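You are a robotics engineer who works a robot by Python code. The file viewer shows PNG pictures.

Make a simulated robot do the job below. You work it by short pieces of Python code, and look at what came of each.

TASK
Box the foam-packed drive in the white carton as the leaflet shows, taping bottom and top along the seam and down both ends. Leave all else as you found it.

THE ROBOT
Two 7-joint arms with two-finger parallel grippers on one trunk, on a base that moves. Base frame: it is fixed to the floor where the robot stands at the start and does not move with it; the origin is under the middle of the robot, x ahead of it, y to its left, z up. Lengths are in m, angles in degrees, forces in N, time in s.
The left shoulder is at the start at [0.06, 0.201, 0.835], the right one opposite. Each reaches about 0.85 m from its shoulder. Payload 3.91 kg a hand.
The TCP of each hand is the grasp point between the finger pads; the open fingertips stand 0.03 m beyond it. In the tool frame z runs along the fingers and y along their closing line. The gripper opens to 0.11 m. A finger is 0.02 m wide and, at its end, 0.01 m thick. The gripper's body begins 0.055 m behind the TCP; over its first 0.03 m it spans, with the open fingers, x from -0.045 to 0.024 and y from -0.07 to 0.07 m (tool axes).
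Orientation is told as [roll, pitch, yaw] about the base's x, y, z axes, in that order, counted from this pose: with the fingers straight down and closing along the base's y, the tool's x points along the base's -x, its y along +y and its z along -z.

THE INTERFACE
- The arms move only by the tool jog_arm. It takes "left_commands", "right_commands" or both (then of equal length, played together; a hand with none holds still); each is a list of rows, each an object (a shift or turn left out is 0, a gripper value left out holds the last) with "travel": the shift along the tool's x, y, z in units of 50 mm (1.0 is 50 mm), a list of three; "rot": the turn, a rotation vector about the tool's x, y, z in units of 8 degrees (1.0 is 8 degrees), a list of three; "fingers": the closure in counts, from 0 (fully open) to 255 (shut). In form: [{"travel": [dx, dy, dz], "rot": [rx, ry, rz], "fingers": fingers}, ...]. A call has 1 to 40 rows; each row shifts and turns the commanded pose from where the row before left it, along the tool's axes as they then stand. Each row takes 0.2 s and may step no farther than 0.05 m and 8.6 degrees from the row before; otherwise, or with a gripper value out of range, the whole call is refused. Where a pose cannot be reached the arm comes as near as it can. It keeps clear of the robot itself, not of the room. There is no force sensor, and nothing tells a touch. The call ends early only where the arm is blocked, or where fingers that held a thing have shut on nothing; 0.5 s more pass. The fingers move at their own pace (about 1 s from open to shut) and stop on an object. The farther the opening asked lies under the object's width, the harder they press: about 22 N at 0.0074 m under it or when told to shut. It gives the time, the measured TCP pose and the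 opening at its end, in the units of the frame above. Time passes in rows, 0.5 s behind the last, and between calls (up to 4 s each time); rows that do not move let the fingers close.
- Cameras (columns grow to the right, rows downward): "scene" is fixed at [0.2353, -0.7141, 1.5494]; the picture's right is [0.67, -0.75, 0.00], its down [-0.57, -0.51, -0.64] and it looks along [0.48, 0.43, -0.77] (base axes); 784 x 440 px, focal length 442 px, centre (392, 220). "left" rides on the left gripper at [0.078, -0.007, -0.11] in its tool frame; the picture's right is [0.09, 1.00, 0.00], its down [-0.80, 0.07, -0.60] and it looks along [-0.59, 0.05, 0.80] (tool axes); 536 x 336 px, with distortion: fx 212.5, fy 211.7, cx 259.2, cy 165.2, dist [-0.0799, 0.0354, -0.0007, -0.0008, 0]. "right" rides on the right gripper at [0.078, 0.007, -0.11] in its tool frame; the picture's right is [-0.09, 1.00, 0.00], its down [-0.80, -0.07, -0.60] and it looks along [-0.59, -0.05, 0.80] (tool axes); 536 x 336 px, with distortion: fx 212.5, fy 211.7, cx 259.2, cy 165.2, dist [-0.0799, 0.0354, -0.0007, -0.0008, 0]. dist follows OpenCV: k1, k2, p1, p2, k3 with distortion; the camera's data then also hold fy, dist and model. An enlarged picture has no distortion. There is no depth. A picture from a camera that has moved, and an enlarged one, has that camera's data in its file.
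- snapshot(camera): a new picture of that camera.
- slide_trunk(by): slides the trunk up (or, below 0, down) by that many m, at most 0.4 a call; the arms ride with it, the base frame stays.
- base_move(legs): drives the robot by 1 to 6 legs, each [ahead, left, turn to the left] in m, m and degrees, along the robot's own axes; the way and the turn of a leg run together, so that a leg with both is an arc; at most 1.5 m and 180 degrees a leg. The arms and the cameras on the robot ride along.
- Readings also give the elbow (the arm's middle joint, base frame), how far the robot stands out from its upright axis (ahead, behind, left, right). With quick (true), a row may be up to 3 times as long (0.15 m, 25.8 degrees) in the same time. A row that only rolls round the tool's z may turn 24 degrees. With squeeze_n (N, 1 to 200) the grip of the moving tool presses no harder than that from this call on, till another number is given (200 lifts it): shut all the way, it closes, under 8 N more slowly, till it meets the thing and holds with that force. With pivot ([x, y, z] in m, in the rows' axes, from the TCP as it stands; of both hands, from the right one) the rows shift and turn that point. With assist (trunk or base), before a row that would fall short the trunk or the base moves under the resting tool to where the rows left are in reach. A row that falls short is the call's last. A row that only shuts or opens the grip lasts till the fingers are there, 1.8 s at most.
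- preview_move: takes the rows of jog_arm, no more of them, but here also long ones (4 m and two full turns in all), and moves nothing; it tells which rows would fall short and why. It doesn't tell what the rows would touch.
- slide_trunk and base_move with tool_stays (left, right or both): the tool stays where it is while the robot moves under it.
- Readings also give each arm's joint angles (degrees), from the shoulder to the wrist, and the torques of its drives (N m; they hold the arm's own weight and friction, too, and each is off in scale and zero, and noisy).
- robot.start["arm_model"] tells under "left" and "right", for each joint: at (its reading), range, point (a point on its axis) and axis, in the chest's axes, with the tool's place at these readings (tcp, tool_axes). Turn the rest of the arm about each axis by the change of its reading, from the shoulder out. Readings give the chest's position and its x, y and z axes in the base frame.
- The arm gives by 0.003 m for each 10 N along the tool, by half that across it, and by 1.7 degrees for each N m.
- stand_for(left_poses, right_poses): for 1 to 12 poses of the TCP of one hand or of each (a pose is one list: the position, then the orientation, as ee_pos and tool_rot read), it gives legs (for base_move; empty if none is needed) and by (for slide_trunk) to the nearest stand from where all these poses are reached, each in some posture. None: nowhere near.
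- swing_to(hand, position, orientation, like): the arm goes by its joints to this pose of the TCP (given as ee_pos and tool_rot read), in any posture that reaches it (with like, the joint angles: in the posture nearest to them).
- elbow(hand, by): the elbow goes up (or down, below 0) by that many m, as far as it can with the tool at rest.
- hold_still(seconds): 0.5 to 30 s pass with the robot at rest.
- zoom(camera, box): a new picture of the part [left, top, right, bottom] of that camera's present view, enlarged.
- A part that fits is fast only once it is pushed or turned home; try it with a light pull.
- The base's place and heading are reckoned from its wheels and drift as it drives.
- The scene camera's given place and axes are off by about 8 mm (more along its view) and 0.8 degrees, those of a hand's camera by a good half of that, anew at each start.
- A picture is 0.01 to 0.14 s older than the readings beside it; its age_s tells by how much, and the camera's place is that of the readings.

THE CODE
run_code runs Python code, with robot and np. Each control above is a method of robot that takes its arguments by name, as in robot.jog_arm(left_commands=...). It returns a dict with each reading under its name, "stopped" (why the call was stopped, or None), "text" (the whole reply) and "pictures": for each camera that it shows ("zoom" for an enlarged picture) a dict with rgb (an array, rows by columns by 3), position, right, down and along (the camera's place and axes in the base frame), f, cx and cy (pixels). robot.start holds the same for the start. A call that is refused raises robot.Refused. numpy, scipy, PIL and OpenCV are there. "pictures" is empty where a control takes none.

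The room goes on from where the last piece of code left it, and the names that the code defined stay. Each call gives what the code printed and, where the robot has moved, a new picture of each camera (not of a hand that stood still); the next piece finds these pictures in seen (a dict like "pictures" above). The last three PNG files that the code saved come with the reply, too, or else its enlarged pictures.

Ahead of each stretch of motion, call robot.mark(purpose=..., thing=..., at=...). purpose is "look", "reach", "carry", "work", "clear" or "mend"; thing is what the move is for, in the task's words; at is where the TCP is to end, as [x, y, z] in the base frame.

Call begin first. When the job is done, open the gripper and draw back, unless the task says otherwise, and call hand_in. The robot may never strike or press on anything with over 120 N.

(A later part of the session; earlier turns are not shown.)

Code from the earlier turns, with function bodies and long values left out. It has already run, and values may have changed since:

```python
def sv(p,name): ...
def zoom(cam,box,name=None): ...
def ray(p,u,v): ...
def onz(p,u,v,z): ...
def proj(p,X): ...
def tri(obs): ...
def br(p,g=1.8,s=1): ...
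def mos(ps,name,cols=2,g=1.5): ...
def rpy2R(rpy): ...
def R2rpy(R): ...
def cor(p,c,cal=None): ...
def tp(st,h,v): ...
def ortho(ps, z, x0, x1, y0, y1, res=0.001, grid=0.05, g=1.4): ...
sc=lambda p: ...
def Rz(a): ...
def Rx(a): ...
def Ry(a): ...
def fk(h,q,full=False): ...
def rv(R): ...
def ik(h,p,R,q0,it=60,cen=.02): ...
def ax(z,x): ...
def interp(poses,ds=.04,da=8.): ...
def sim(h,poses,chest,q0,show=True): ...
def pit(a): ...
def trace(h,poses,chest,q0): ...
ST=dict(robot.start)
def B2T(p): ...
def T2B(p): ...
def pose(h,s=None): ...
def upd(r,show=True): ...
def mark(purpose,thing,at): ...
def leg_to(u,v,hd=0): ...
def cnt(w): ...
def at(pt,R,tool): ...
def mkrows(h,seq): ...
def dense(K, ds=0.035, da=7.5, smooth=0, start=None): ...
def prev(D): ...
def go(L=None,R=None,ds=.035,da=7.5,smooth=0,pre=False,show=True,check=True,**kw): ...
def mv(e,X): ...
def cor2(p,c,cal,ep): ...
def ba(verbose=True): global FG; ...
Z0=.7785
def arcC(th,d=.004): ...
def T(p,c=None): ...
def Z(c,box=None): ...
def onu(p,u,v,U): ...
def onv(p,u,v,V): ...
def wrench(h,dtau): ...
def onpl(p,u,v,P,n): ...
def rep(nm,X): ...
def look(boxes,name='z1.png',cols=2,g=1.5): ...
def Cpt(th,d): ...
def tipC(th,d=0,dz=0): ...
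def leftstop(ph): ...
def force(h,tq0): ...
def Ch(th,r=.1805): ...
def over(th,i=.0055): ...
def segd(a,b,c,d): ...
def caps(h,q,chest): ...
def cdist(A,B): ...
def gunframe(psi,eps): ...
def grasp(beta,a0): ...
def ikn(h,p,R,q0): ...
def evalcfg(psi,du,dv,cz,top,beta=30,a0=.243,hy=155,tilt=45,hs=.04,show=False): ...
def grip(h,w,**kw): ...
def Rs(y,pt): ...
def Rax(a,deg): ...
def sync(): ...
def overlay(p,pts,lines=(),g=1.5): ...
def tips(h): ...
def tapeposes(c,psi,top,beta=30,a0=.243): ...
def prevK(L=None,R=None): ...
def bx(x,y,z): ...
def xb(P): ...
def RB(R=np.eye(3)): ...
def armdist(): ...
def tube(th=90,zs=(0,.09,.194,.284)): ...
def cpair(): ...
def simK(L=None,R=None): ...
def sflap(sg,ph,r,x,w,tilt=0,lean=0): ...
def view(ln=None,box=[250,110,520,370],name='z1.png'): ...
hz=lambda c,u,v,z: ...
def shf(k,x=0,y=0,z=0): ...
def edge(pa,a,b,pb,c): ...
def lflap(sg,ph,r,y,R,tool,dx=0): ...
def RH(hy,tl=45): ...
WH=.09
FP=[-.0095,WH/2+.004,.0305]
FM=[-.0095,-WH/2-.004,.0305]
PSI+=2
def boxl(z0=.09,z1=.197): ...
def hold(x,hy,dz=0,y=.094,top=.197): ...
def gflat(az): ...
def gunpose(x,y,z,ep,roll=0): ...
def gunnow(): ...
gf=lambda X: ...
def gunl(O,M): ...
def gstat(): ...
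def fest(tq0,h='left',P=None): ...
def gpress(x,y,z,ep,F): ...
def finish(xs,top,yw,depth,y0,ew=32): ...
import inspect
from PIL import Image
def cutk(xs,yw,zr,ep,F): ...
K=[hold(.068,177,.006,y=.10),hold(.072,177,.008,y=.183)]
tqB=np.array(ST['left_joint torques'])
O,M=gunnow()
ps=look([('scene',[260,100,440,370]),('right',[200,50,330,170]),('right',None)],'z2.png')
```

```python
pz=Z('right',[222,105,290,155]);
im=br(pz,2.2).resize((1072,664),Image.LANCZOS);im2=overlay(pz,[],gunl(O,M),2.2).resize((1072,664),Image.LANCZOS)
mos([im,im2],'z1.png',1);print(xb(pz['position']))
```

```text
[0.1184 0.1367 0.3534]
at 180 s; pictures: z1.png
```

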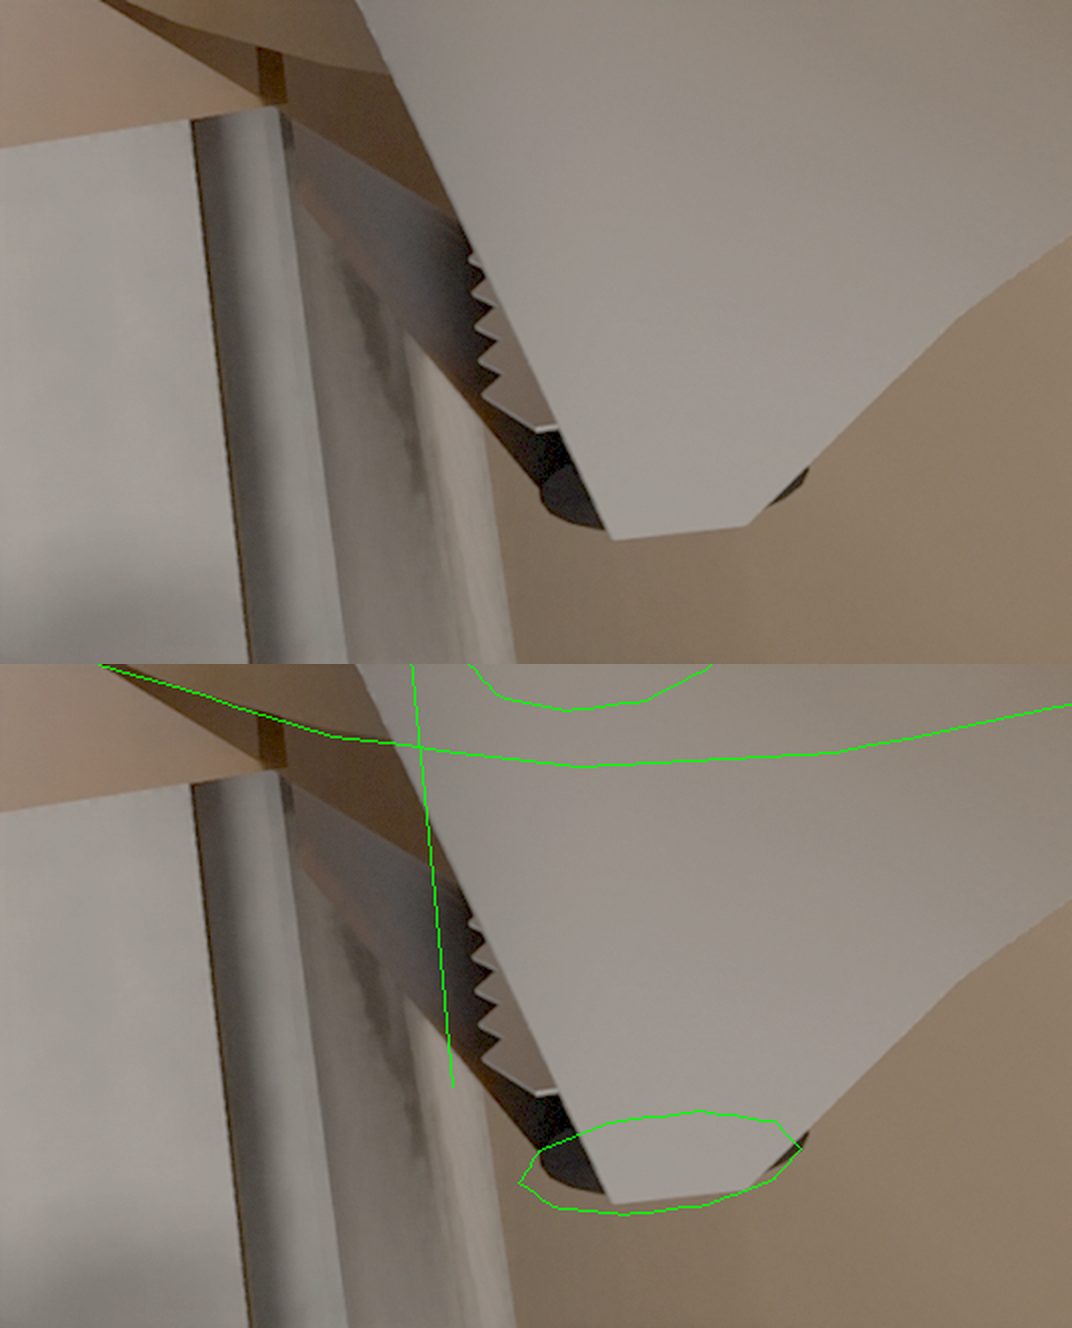

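```python
for nm,uv,z in [('longflap end',(192,122),.1935),('longflap end',(247,660),.1935),('wall top',(290,160),.188),('wall top',(345,660),.188),('wall bot',(405,340),.094),('wall bot',(447,640),.094),('flap bot',(490,450),0),('flap bot',(515,660),0)]:
    print(nm,xb(onz(pz,uv[0]/2,uv[1]/2,Z0+z)))
def onx(p,u,v,x):
    o,d=ray(p,u,v);o=xb(o);d=Rz(-PSI)@d;return o+d*(x-o[0])/d[0]
for nm,uv in [('tape corner',(287,104)),('tape',(292,150)),('tape',(300,203)),('tape',(405,327)),('blade',(483,397)),('tape end',(541,483)),('roller l',(541,495)),('roller r',(808,468))]:
    print(nm,onx(pz,uv[0]/2,uv[1]/2,.0305),onx(pz,uv[0]/2,uv[1]/2,.033))
```

```text
longflap end [0.0307 0.1102 0.1935]
longflap end [0.0669 0.1109 0.1935]
wall top [0.0314 0.1156 0.188 ]
wall top [0.0659 0.1161 0.188 ]
wall bot [0.0033 0.1134 0.094 ]
wall bot [0.0353 0.1146 0.094 ]
flap bot [-0.0208  0.115   0.    ]
flap bot [0.0092 0.1153 0.    ]
tape corner [0.0305 0.1164 0.1938] [0.033  0.117  0.1983]
tape [0.0305 0.1157 0.1877] [0.033  0.1163 0.1924]
tape [0.0305 0.115  0.1801] [0.033  0.1156 0.185 ]
tape [0.0305 0.1193 0.1576] [0.033  0.1198 0.1632]
blade [0.0305 0.1236 0.142 ] [0.033 0.124 0.148]
tape end [0.0305 0.1266 0.1208] [0.033  0.1269 0.1274]
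roller l [0.0305 0.1264 0.1178] [0.033  0.1267 0.1245]
roller r [0.0305 0.1505 0.1159] [0.033  0.1501 0.1227]
at 180 s; pictures: none, as the robot has not moved
```

```python
KR=[hold(.062,177,.002,y=.174),hold(.061,177,-.0105,y=.174)]
YW=.115;xs=.0065
KL=[gunpose(xs,YW+.024,.148,44),gunpose(xs,YW+.017,.176,32),gpress(xs,YW+.0125,.177,31,(7.5,0)),gpress(xs,YW+.0125,.152,31,(7.5,1)),gpress(xs,YW+.0125,.128,32,(7.5,1))]
go(L=KL,pre=True,ds=.02)
tqR0=np.array(ST['right_joint torques'])
mark('mend','hold the white carton',KR[-1][0]);go(R=KR,ds=.012,show=False)
print('hold force',fest(tqR0,'right',tips('right')[0]),[xb(t) for t in tips('right')[:2]])
mark('mend','roll the bottom tape down the end',KL[-1][0]);go(L=KL,ds=.02)
gstat();O,M=gunnow()
pz=Z('right',[222,95,310,160]);mos([Z('scene',[260,100,440,370]),br(pz,2.2).resize((784,486),Image.LANCZOS)],'z1.png')
```

```text
9 rows / 1 : every row is in reach
right err mm [-2.3  0.8  7.9] deg [-0.18  1.19 -0.07]
hold force [ 1.1635  0.3283 17.8884] [array([0.0525, 0.0783, 0.1947]), array([0.0574, 0.1698, 0.1933])]
left [0.8166 0.0754 1.0707] z [-0.022 -0.881 -0.472] x [-0.946  0.171 -0.276] w 0.0221 q [ 46.  58.  47.  42.   2. 102. -32.] tq [-6.85, -19.6, 5.08, -2.94, 2.46, 1.49, 0.32]
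right [ 0.7586 -0.1124  0.9978] z [-0.612  0.476 -0.632] x [-0.479  0.413  0.775] w 0.0898 q [ -9.  92.  75.  34. -43.  99.  89.] tq [-4.36, -11.31, -0.75, -0.04, -2.22, -0.7, -0.63]
t 183.1 chest [ 0.2636 -0.2824  1.1051]
left err mm [ 3.1  2.5 -0.4] deg [ 0.82 -0.79 -0.07]
roller [0.0077 0.1258 0.1309] w 0.0221 tqL [-6.85, -19.6, 5.08, -2.94, 2.46, 1.49, 0.32] tqR [-4.36, -11.31, -0.75, -0.04, -2.22, -0.7, -0.63]
at 183 s; pictures: scene, right, left, z1.png
```

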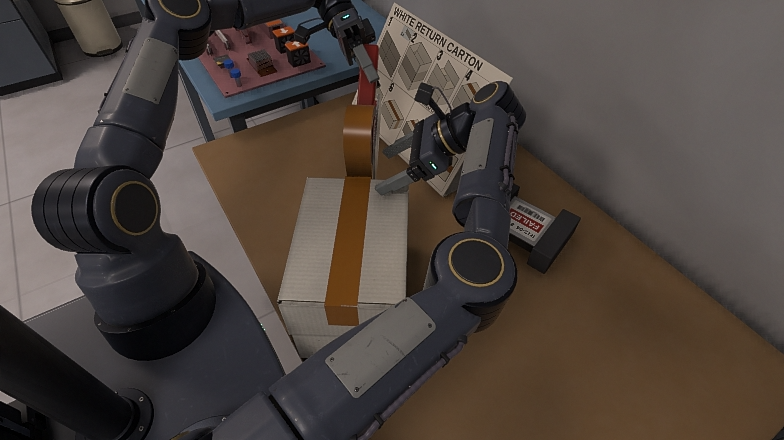

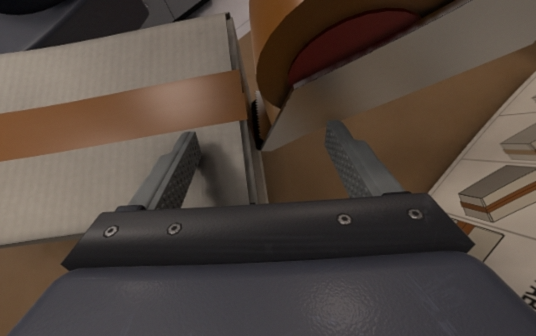

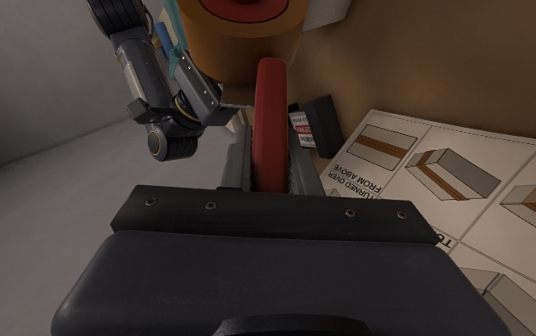

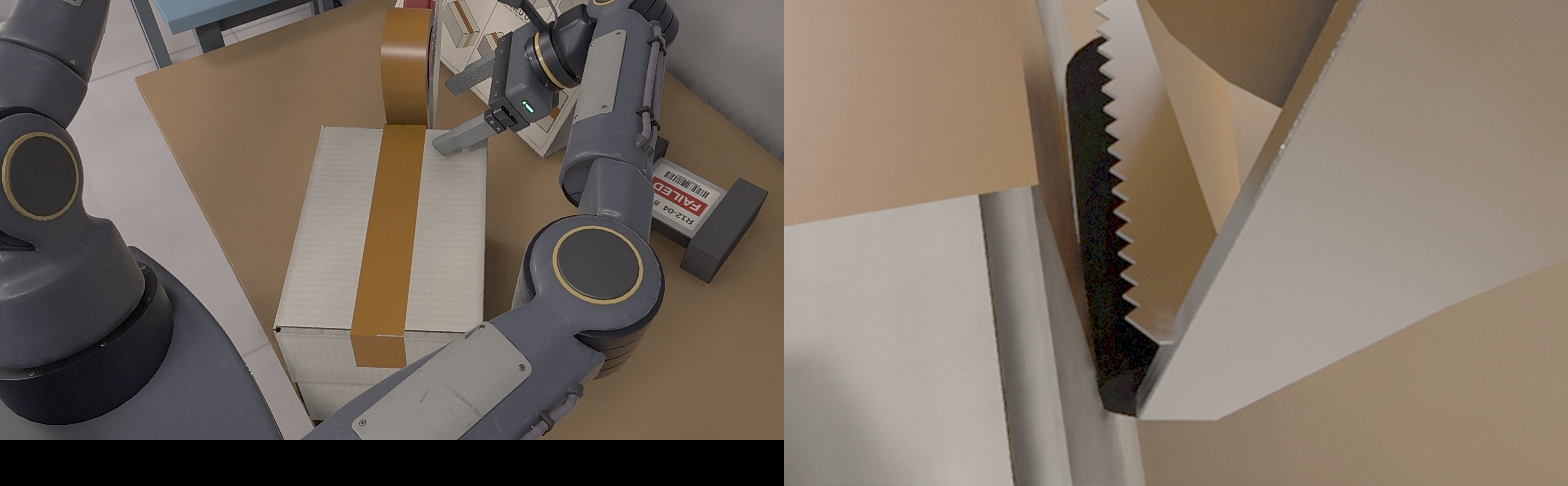

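```python
KC=[cutk(xs,YW,.125,ep,F) for ep,F in ((39,(7.5,.5)),(46.5,(7.5,0)),(59,(7.5,0)))]
simK(L=KC)
mark('work','cut the bottom tape',KC[-1][0]);go(L=KC,da=5)
gstat();O,M=gunnow();print('eps',np.degrees(np.arcsin(M[2,1])))
pz=Z('right',[222,95,310,160]);mos([Z('scene',[260,100,440,370]),br(pz,2.2).resize((784,486),Image.LANCZOS)],'z1.png')
```

```text
dist [0.115 0.106 0.097 0.082] {'left': array([ 53.,  29.,  52.,  81.,  -1.,  74., -35.]), 'right': array([ -9.,  92.,  75.,  34., -43.,  99.,  89.])}
left [ 0.7599 -0.0017  1.1385] z [ 0.155 -0.647 -0.747] x [-0.848  0.301 -0.437] w 0.0226 q [ 53.  30.  54.  81.  -2.  73. -34.] tq [-5.94, -12.49, 6.1, -4.18, 2.33, 1.34, 0.33]
right [ 0.7585 -0.1128  0.9978] z [-0.613  0.477 -0.63 ] x [-0.478  0.412  0.776] w 0.0899 q [ -9.  93.  75.  33. -43.  99.  89.] tq [-4.9, -11.51, -0.61, -0.32, -2.25, -0.76, -0.62]
t 184.9 chest [ 0.263  -0.2833  1.1049]
left err mm [ 2.7  2.8 -0.5] deg [ 0.55 -0.75  0.26]
roller [0.0086 0.1225 0.1327] w 0.0226 tqL [-5.94, -12.49, 6.1, -4.18, 2.33, 1.34, 0.33] tqR [-4.9, -11.51, -0.61, -0.32, -2.25, -0.76, -0.62]
eps 59.88425508192034
at 185 s; pictures: scene, left, z1.png
```

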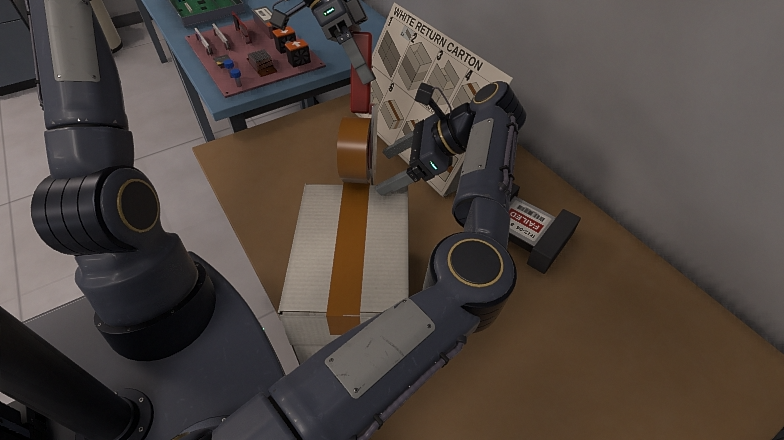

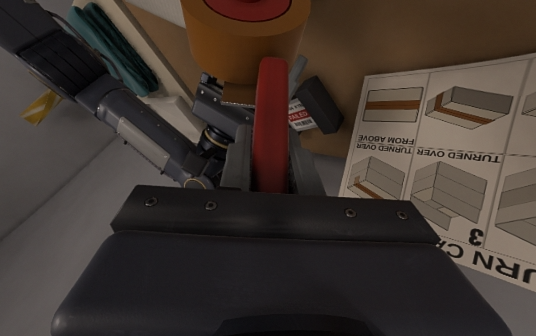

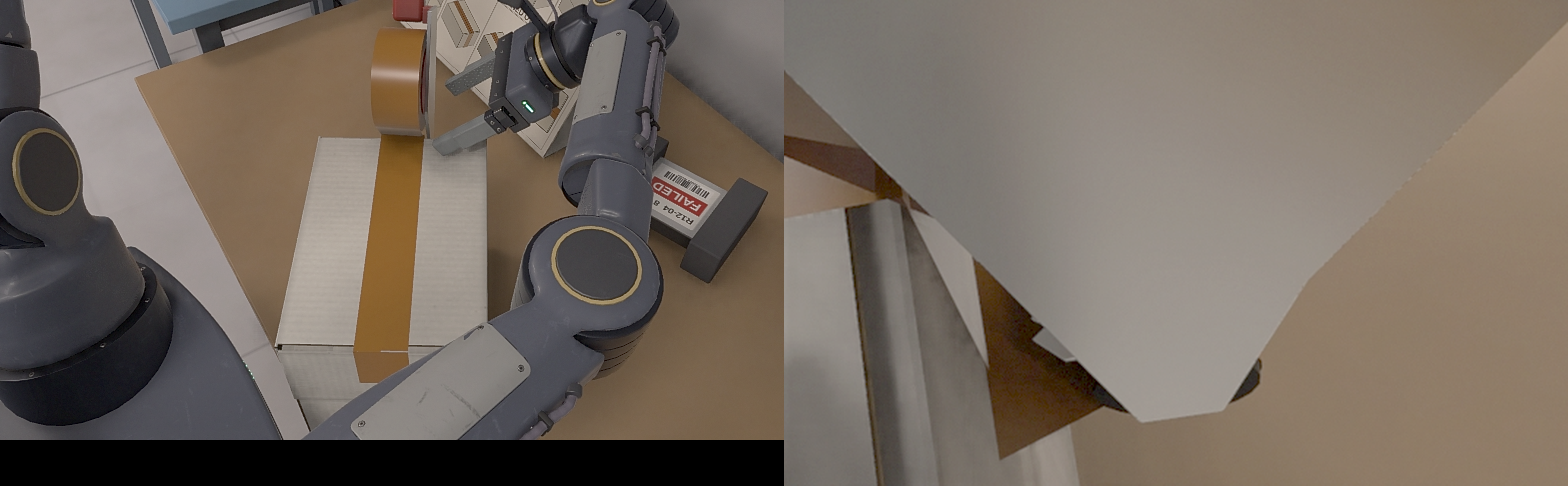

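```python
pw=Z('right',[130,20,330,170]);pq=Z('scene',[320,140,400,200]);pz=Z('right',[215,95,300,160])
mos([overlay(pw,[],gunl(O,M),2.2).resize((1072,664),Image.LANCZOS),br(pz,2.2).resize((1072,664),Image.LANCZOS)],'z1.png',1);mos([overlay(pq,[],gunl(O,M))],'z2.png',1)
```

```text
at 185 s; pictures: z1.png, z2.png
```

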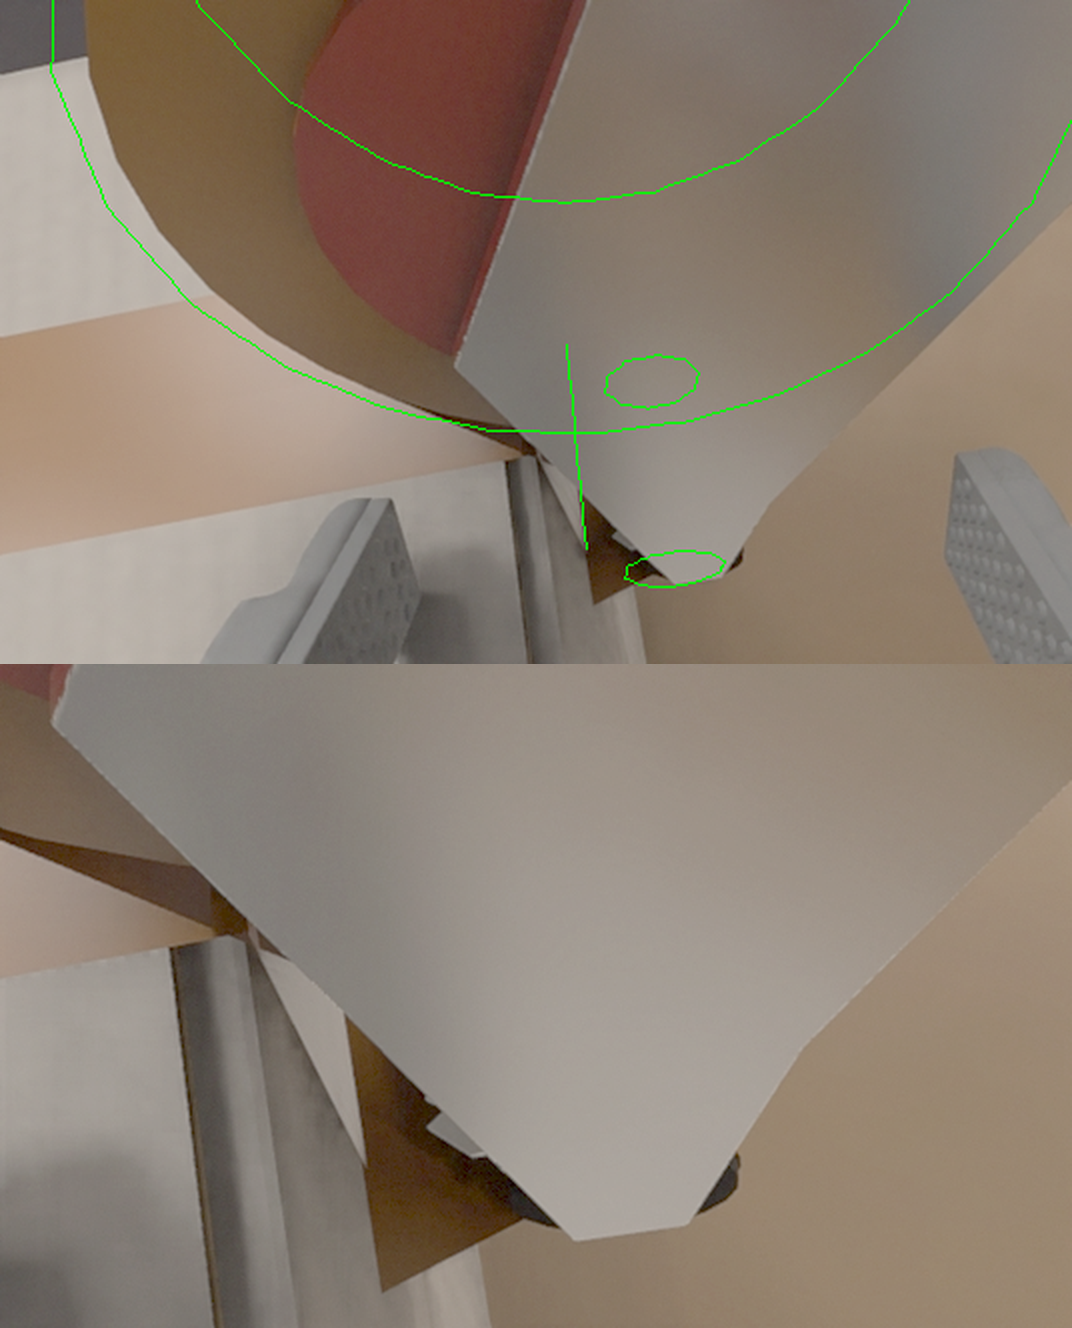

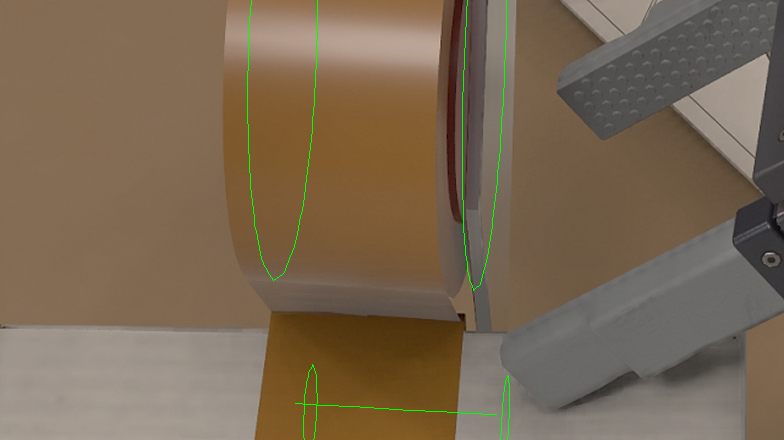

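```python
q2=lambda uv:(uv[0]/2,(uv[1]-664)/2)
W_=[]
for nm,uv,z in [('longflap end',(171,948),.1935),('longflap end',(217,1322),.1935),('wall top',(248,985),.188),('wall top',(297,1322),.188),('wall bot',(412,1280),.094),('wall bot',(420,1322),.094),('flap bot',(480,1250),0),('flap bot',(490,1322),0)]:
    X=xb(onz(pz,*q2(uv),Z0+z));W_.append(X);print(nm,X)
for nm,uv in [('tape corner',(247,937)),('tape',(262,962)),('tape',(367,1165)),('span c',(383,1290)),('span',(520,1222)),('span far',(345,1012)),('blade',(427,1128)),('roller l',(510,1200)),('roller r',(740,1168)),('plate1',(575,1240)),('plate2',(688,1225)),('plate3',(53,722))]:
    print(nm,[onx(pz,*q2(uv),x) for x in (.02,.03,.04)])
print(xb(pz['position']))
ps=look([('scene',[300,60,440,210]),('left',[150,0,350,200]),('scene',[260,170,440,380])],'z2.png')
mos([overlay(p,[],gunl(O,M)) for p in ps],'z2.png')
```

```text
longflap end [0.0306 0.0965 0.1935]
longflap end [0.0611 0.098  0.1935]
wall top [0.0319 0.1011 0.188 ]
wall top [0.0602 0.1029 0.188 ]
wall bot [0.0272 0.1001 0.094 ]
wall bot [0.0327 0.1006 0.094 ]
flap bot [-0.0073  0.1002  0.    ]
flap bot [0.0055 0.1006 0.    ]
tape corner [array([0.02  , 0.0985, 0.1733]), array([0.03  , 0.1022, 0.1923]), array([0.04  , 0.1059, 0.2114])]
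tape [array([0.02  , 0.0987, 0.1683]), array([0.03  , 0.1024, 0.1879]), array([0.04  , 0.1061, 0.2075])]
tape [array([0.02  , 0.0989, 0.1155]), array([0.03  , 0.1026, 0.1411]), array([0.04  , 0.1062, 0.1667])]
span c [array([0.02  , 0.0929, 0.0693]), array([0.03  , 0.0973, 0.1001]), array([0.04  , 0.1016, 0.1309])]
span [array([0.02  , 0.1137, 0.0893]), array([0.03  , 0.1157, 0.1178]), array([0.04  , 0.1177, 0.1463])]
span far [array([0.02  , 0.1039, 0.1557]), array([0.03  , 0.107 , 0.1767]), array([0.04  , 0.1101, 0.1977])]
blade [array([0.02  , 0.1071, 0.1241]), array([0.03  , 0.1098, 0.1487]), array([0.04  , 0.1126, 0.1733])]
roller l [array([0.02  , 0.1134, 0.0977]), array([0.03  , 0.1154, 0.1253]), array([0.04  , 0.1174, 0.1529])]
roller r [array([0.02  , 0.1414, 0.0981]), array([0.03  , 0.1402, 0.1256]), array([0.04  , 0.1391, 0.1532])]
plate1 [array([0.02  , 0.1198, 0.0795]), array([0.03  , 0.1211, 0.1091]), array([0.04  , 0.1224, 0.1388])]
plate2 [array([0.02  , 0.1345, 0.0795]), array([0.03  , 0.1341, 0.1091]), array([0.04  , 0.1338, 0.1388])]
plate3 [array([0.02  , 0.0928, 0.2093]), array([0.03  , 0.0971, 0.2242]), array([0.04  , 0.1015, 0.2392])]
[0.1084 0.1312 0.3415]
at 185 s; pictures: z2.png
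```

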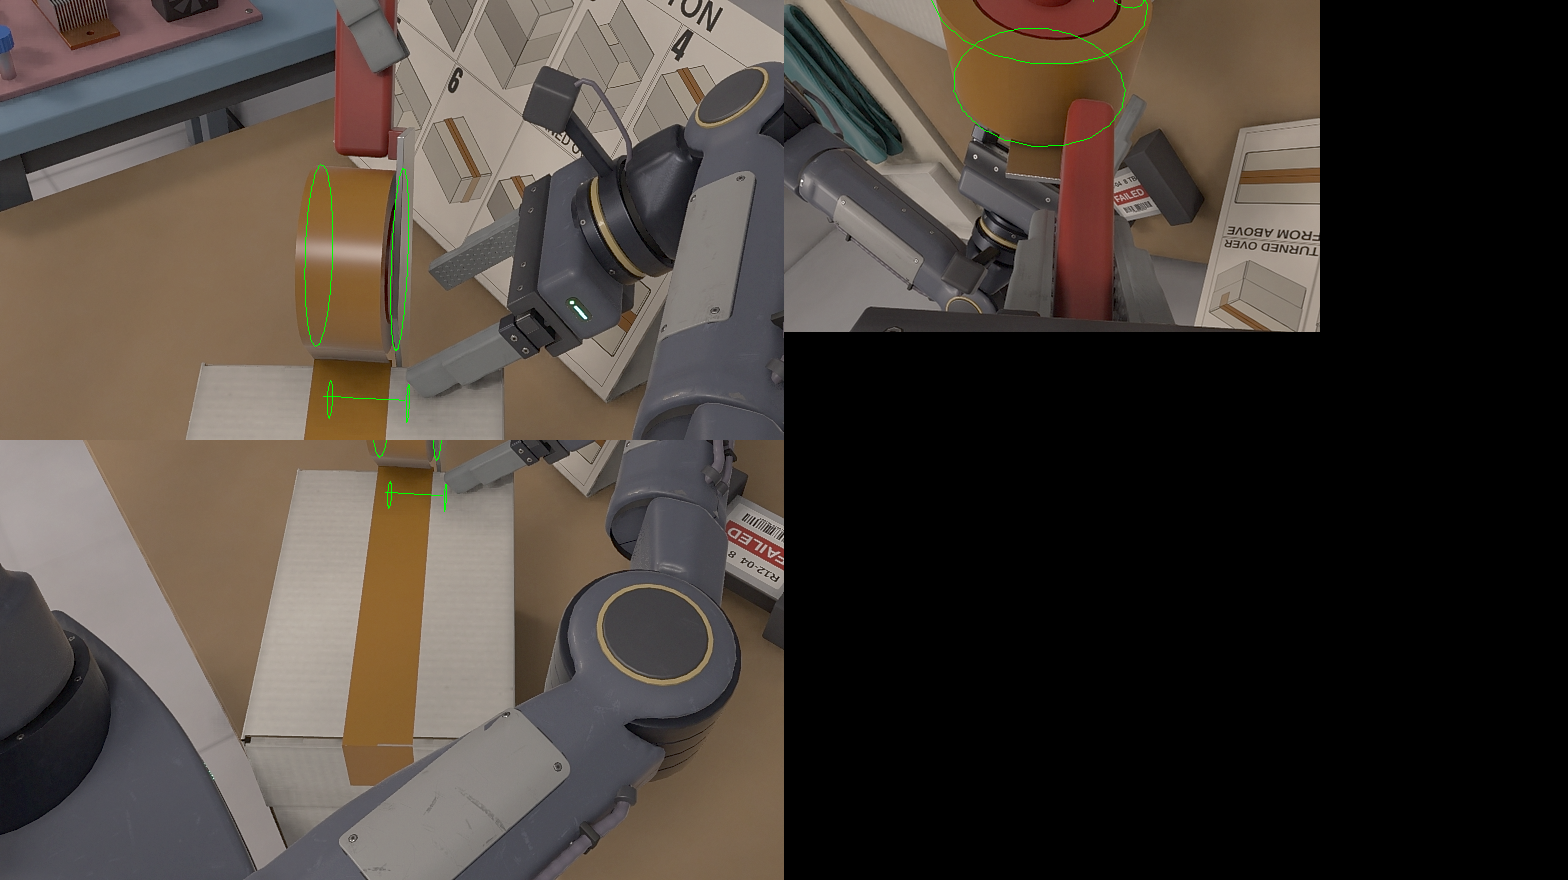

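```python
YW=.1005;xs=.006
def cutk2(xs,yw,zr,ep,F,dpsi=3):
    k=cutk(xs,yw,zr,ep,F);c=bx(xs,yw,zr);return c+Rz(dpsi)@(k[0]-c),Rz(dpsi)@k[1]
KC=[cutk2(xs,YW,.126,49,(4,0))]
mark('work','cut the bottom tape',KC[-1][0]);go(L=KC,da=5)
def cutview():
    global O,M,pz,pq
    gstat();O,M=gunnow();print('eps',np.degrees(np.arcsin(M[2,1])))
    pz=Z('right',[215,95,300,160]);pq=Z('scene',[320,140,400,200]);mos([br(pz,2.2).resize((1072,664),Image.LANCZOS),overlay(pq,[],gunl(O,M))],'z1.png',1)
cutview()
```

```text
left [0.7706 0.026  1.1136] z [ 0.116 -0.748 -0.654] x [-0.904  0.193 -0.381] w 0.0226 q [ 54.  37.  52.  74.   1.  79. -33.] tq [-6.06, -15.58, 5.5, -3.95, 1.87, 0.93, 0.16]
right [ 0.7586 -0.1124  0.9979] z [-0.611  0.478 -0.63 ] x [-0.478  0.412  0.776] w 0.0897 q [ -9.  92.  75.  33. -43.  99.  89.] tq [-4.32, -11.55, -0.58, 0.22, -2.16, -0.64, -0.64]
t 185.9 chest [ 0.2631 -0.2831  1.1049]
left err mm [ 2.8  2.7 -1.5] deg [ 0.05 -0.25  0.25]
roller [0.0076 0.1107 0.129 ] w 0.0226 tqL [-6.06, -15.58, 5.5, -3.95, 1.87, 0.93, 0.16] tqR [-4.32, -11.55, -0.58, 0.22, -2.16, -0.64, -0.64]
eps 49.17428306299583
at 186 s; pictures: scene, left, z1.png
```

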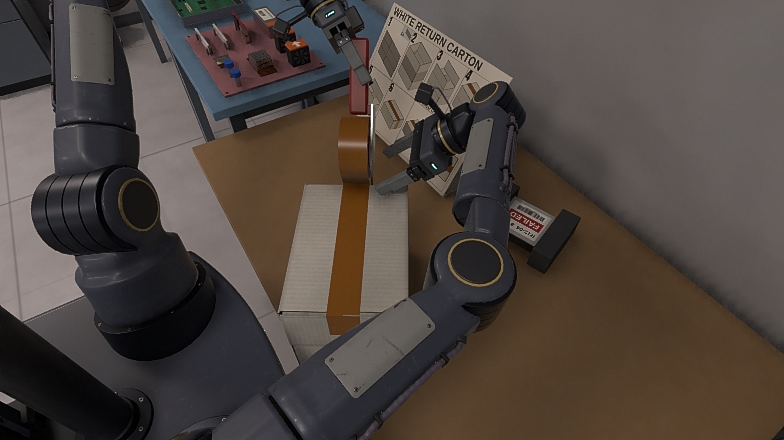

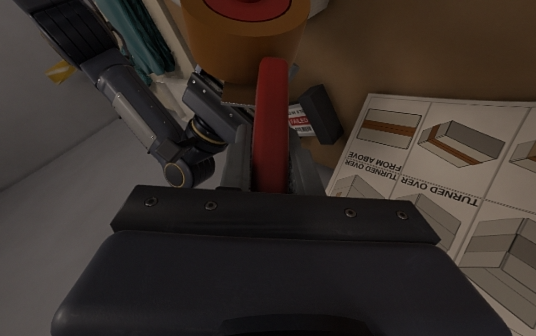

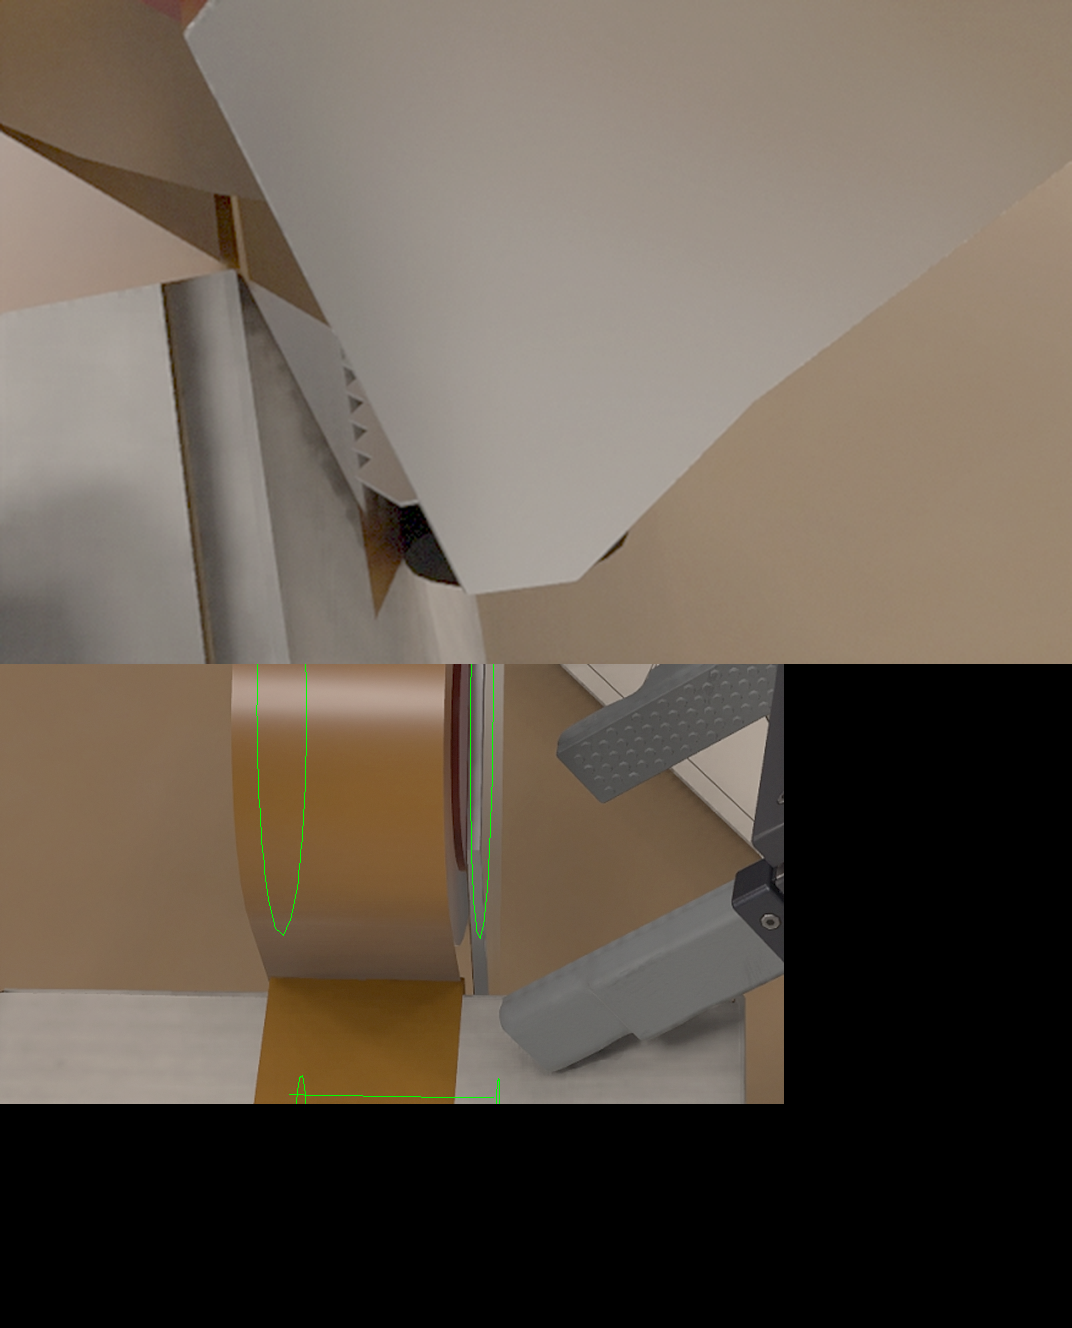

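```python
KC=[cutk2(xs,YW,.116,45.2,(5.5,1.5)),cutk2(xs,YW,.107,43.2,(5.5,1.5))]
go(L=KC,da=5);cutview()
```

```text
left [0.7805 0.0424 1.0817] z [ 0.082 -0.802 -0.591] x [-0.923  0.162 -0.349] w 0.0221 q [ 54.  44.  50.  69.   1.  82. -34.] tq [-6.52, -15.69, 5.59, -1.3, 1.59, 1.65, 0.05]
right [ 0.7587 -0.1121  0.9978] z [-0.611  0.478 -0.63 ] x [-0.478  0.412  0.776] w 0.0897 q [ -9.  92.  75.  33. -43.  99.  89.] tq [-3.79, -11.43, -0.57, 0.05, -2.21, -0.64, -0.63]
t 186.7 chest [ 0.263  -0.2827  1.1071]
left err mm [2.4 3.2 0.6] deg [-0.09 -0.38  0.22]
roller [0.0076 0.1095 0.1117] w 0.0221 tqL [-6.52, -15.69, 5.59, -1.3, 1.59, 1.65, 0.05] tqR [-3.79, -11.43, -0.57, 0.05, -2.21, -0.64, -0.63]
eps 43.33099025537331
at 187 s; pictures: scene, left, z1.png
```

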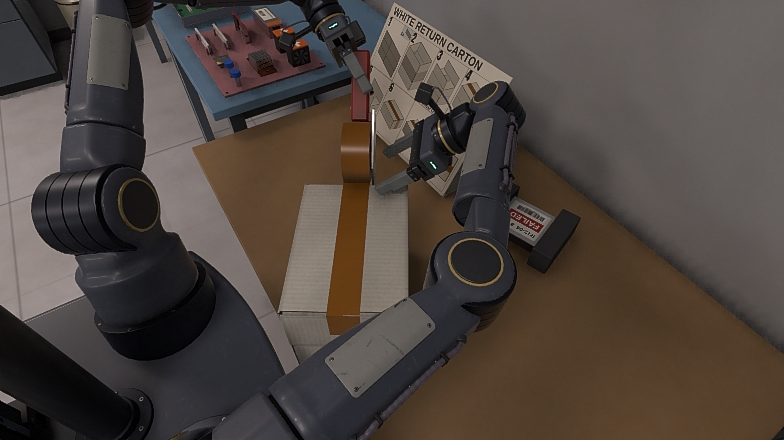

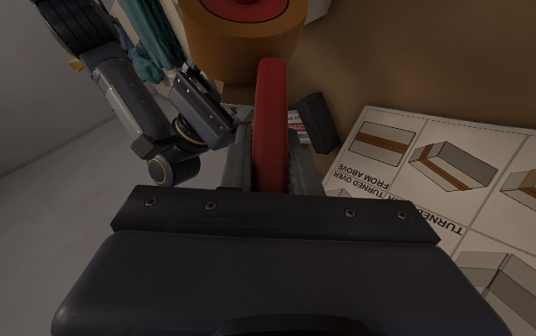

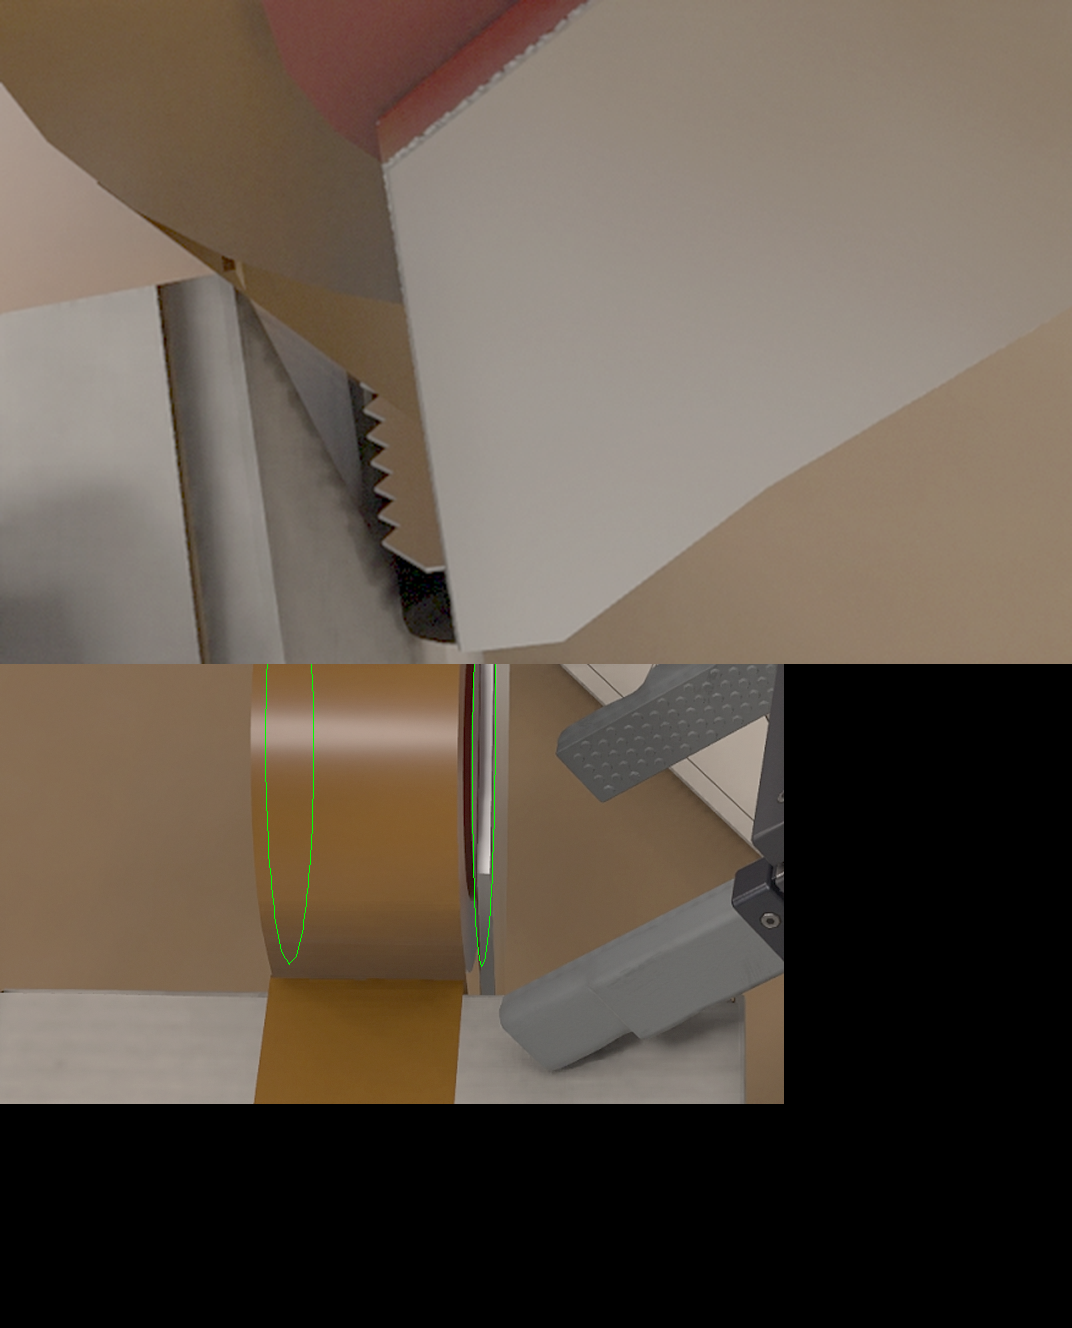

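```python
KC=[cutk2(xs,YW+.011,.119,45,(0,0))]
go(L=KC,da=5,ds=.012);cutview()
```

```text
left [0.787  0.0501 1.0921] z [ 0.084 -0.79  -0.608] x [-0.92   0.173 -0.352] w 0.0221 q [ 52.  44.  49.  65.   0.  84. -34.] tq [-4.85, -18.04, 6.07, -5.29, 1.97, 0.32, -0.04]
right [ 0.7585 -0.113   0.9979] z [-0.611  0.478 -0.63 ] x [-0.478  0.412  0.776] w 0.0898 q [ -9.  92.  75.  33. -43.  99.  89.] tq [-4.93, -11.29, -0.37, -0.4, -2.06, -0.69, -0.63]
t 187.7 chest [ 0.2623 -0.2863  1.1059]
left err mm [ 1.4  0.4 -1.3] deg [-0.34  0.17  0.  ]
roller [0.0064 0.1239 0.1187] w 0.0221 tqL [-4.85, -18.04, 6.07, -5.29, 1.97, 0.32, -0.04] tqR [-4.93, -11.29, -0.37, -0.4, -2.06, -0.69, -0.63]
eps 44.61961353549648
at 188 s; pictures: scene, left, z1.png
```

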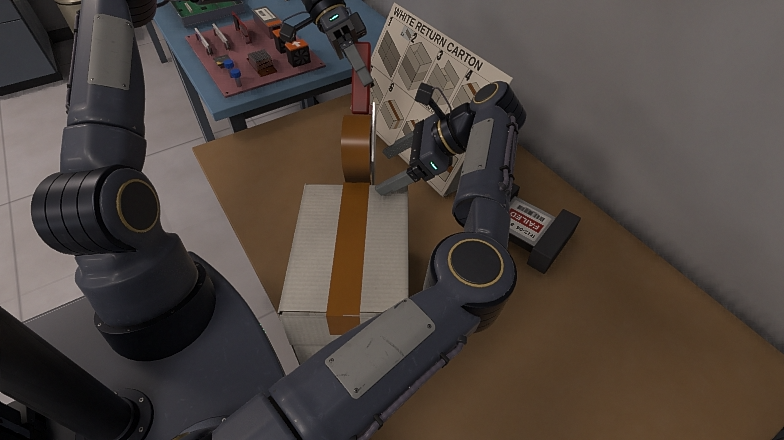

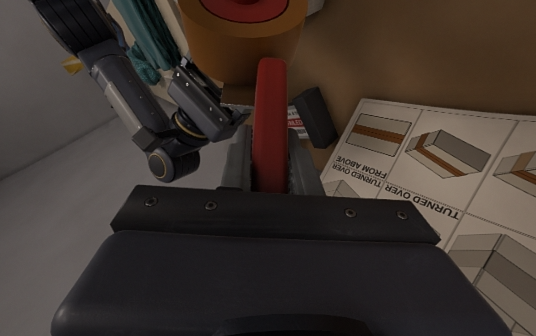

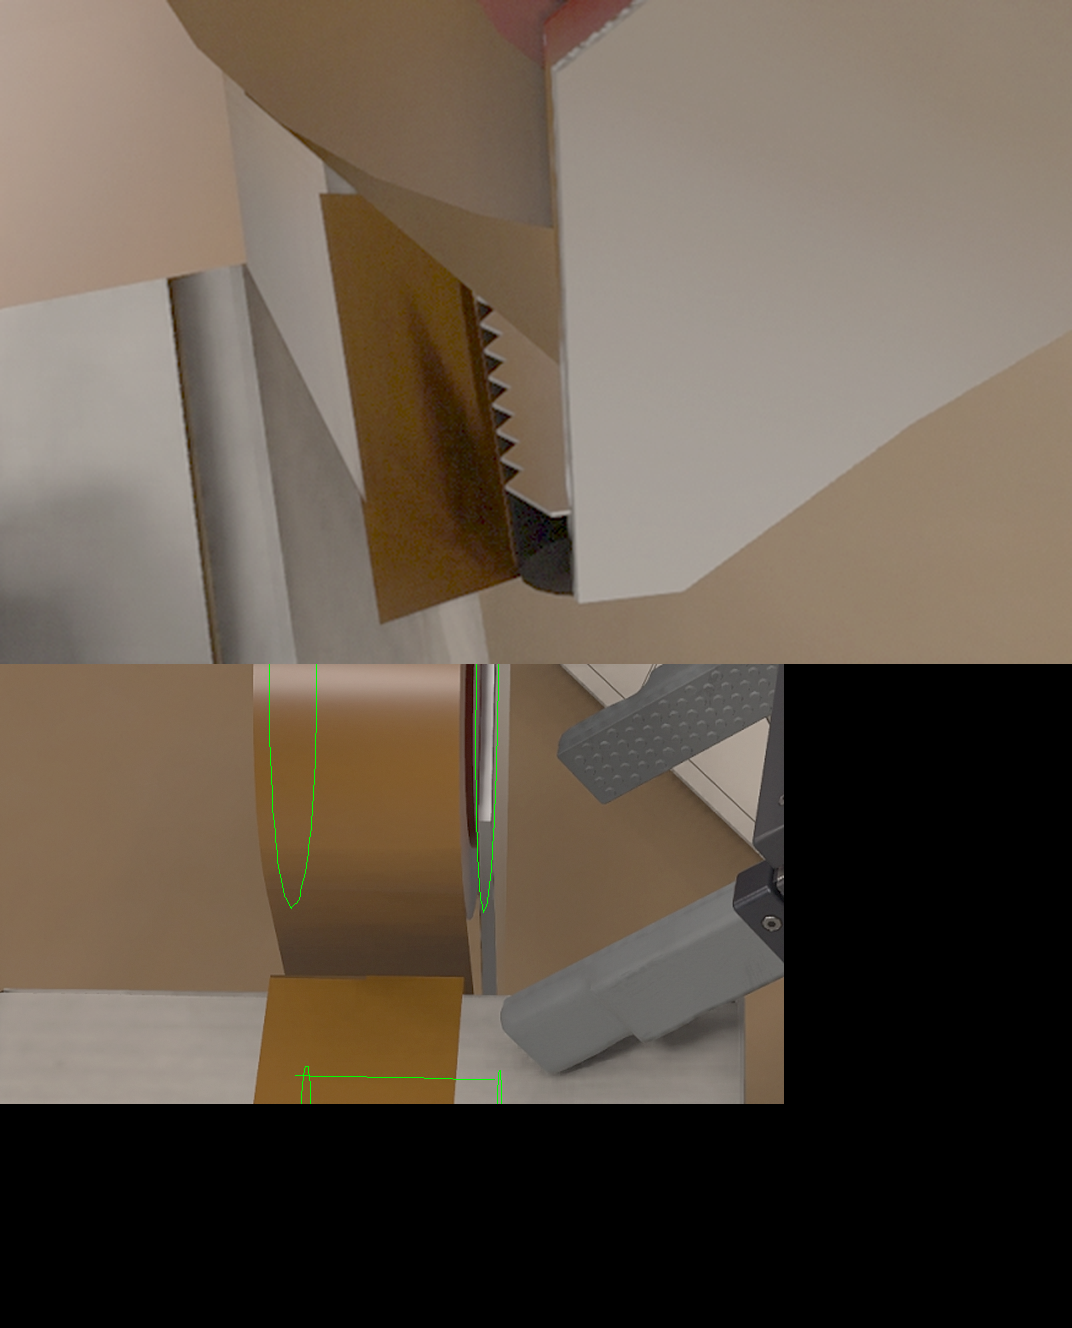

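```python
KC=[cutk2(.008,YW,.116,45.2,(4,0)),cutk2(.010,YW,.094,41.8,(4.5,1.5))]
go(L=KC,da=5,ds=.04);cutview()
```

```text
left [0.7843 0.0431 1.0605] z [ 0.067 -0.811 -0.581] x [-0.929  0.161 -0.332] w 0.0221 q [ 53.  47.  48.  67.   1.  82. -35.] tq [-6.42, -15.46, 5.88, -3.21, 1.99, 0.95, 0.18]
right [ 0.7585 -0.1125  0.9979] z [-0.611  0.478 -0.63 ] x [-0.478  0.412  0.776] w 0.0898 q [ -9.  92.  75.  33. -43.  99.  89.] tq [-4.62, -11.22, -0.46, -0.28, -2.09, -0.64, -0.64]
t 189.0 chest [ 0.2624 -0.286   1.1059]
left err mm [-0.7  0.7 -2.6] deg [ 0.24  0.03 -0.05]
roller [0.008  0.1077 0.0942] w 0.0221 tqL [-6.42, -15.46, 5.88, -3.21, 1.99, 0.95, 0.18] tqR [-4.62, -11.22, -0.46, -0.28, -2.09, -0.64, -0.64]
eps 41.98889720118321
at 189 s; pictures: scene, left, z1.png
```

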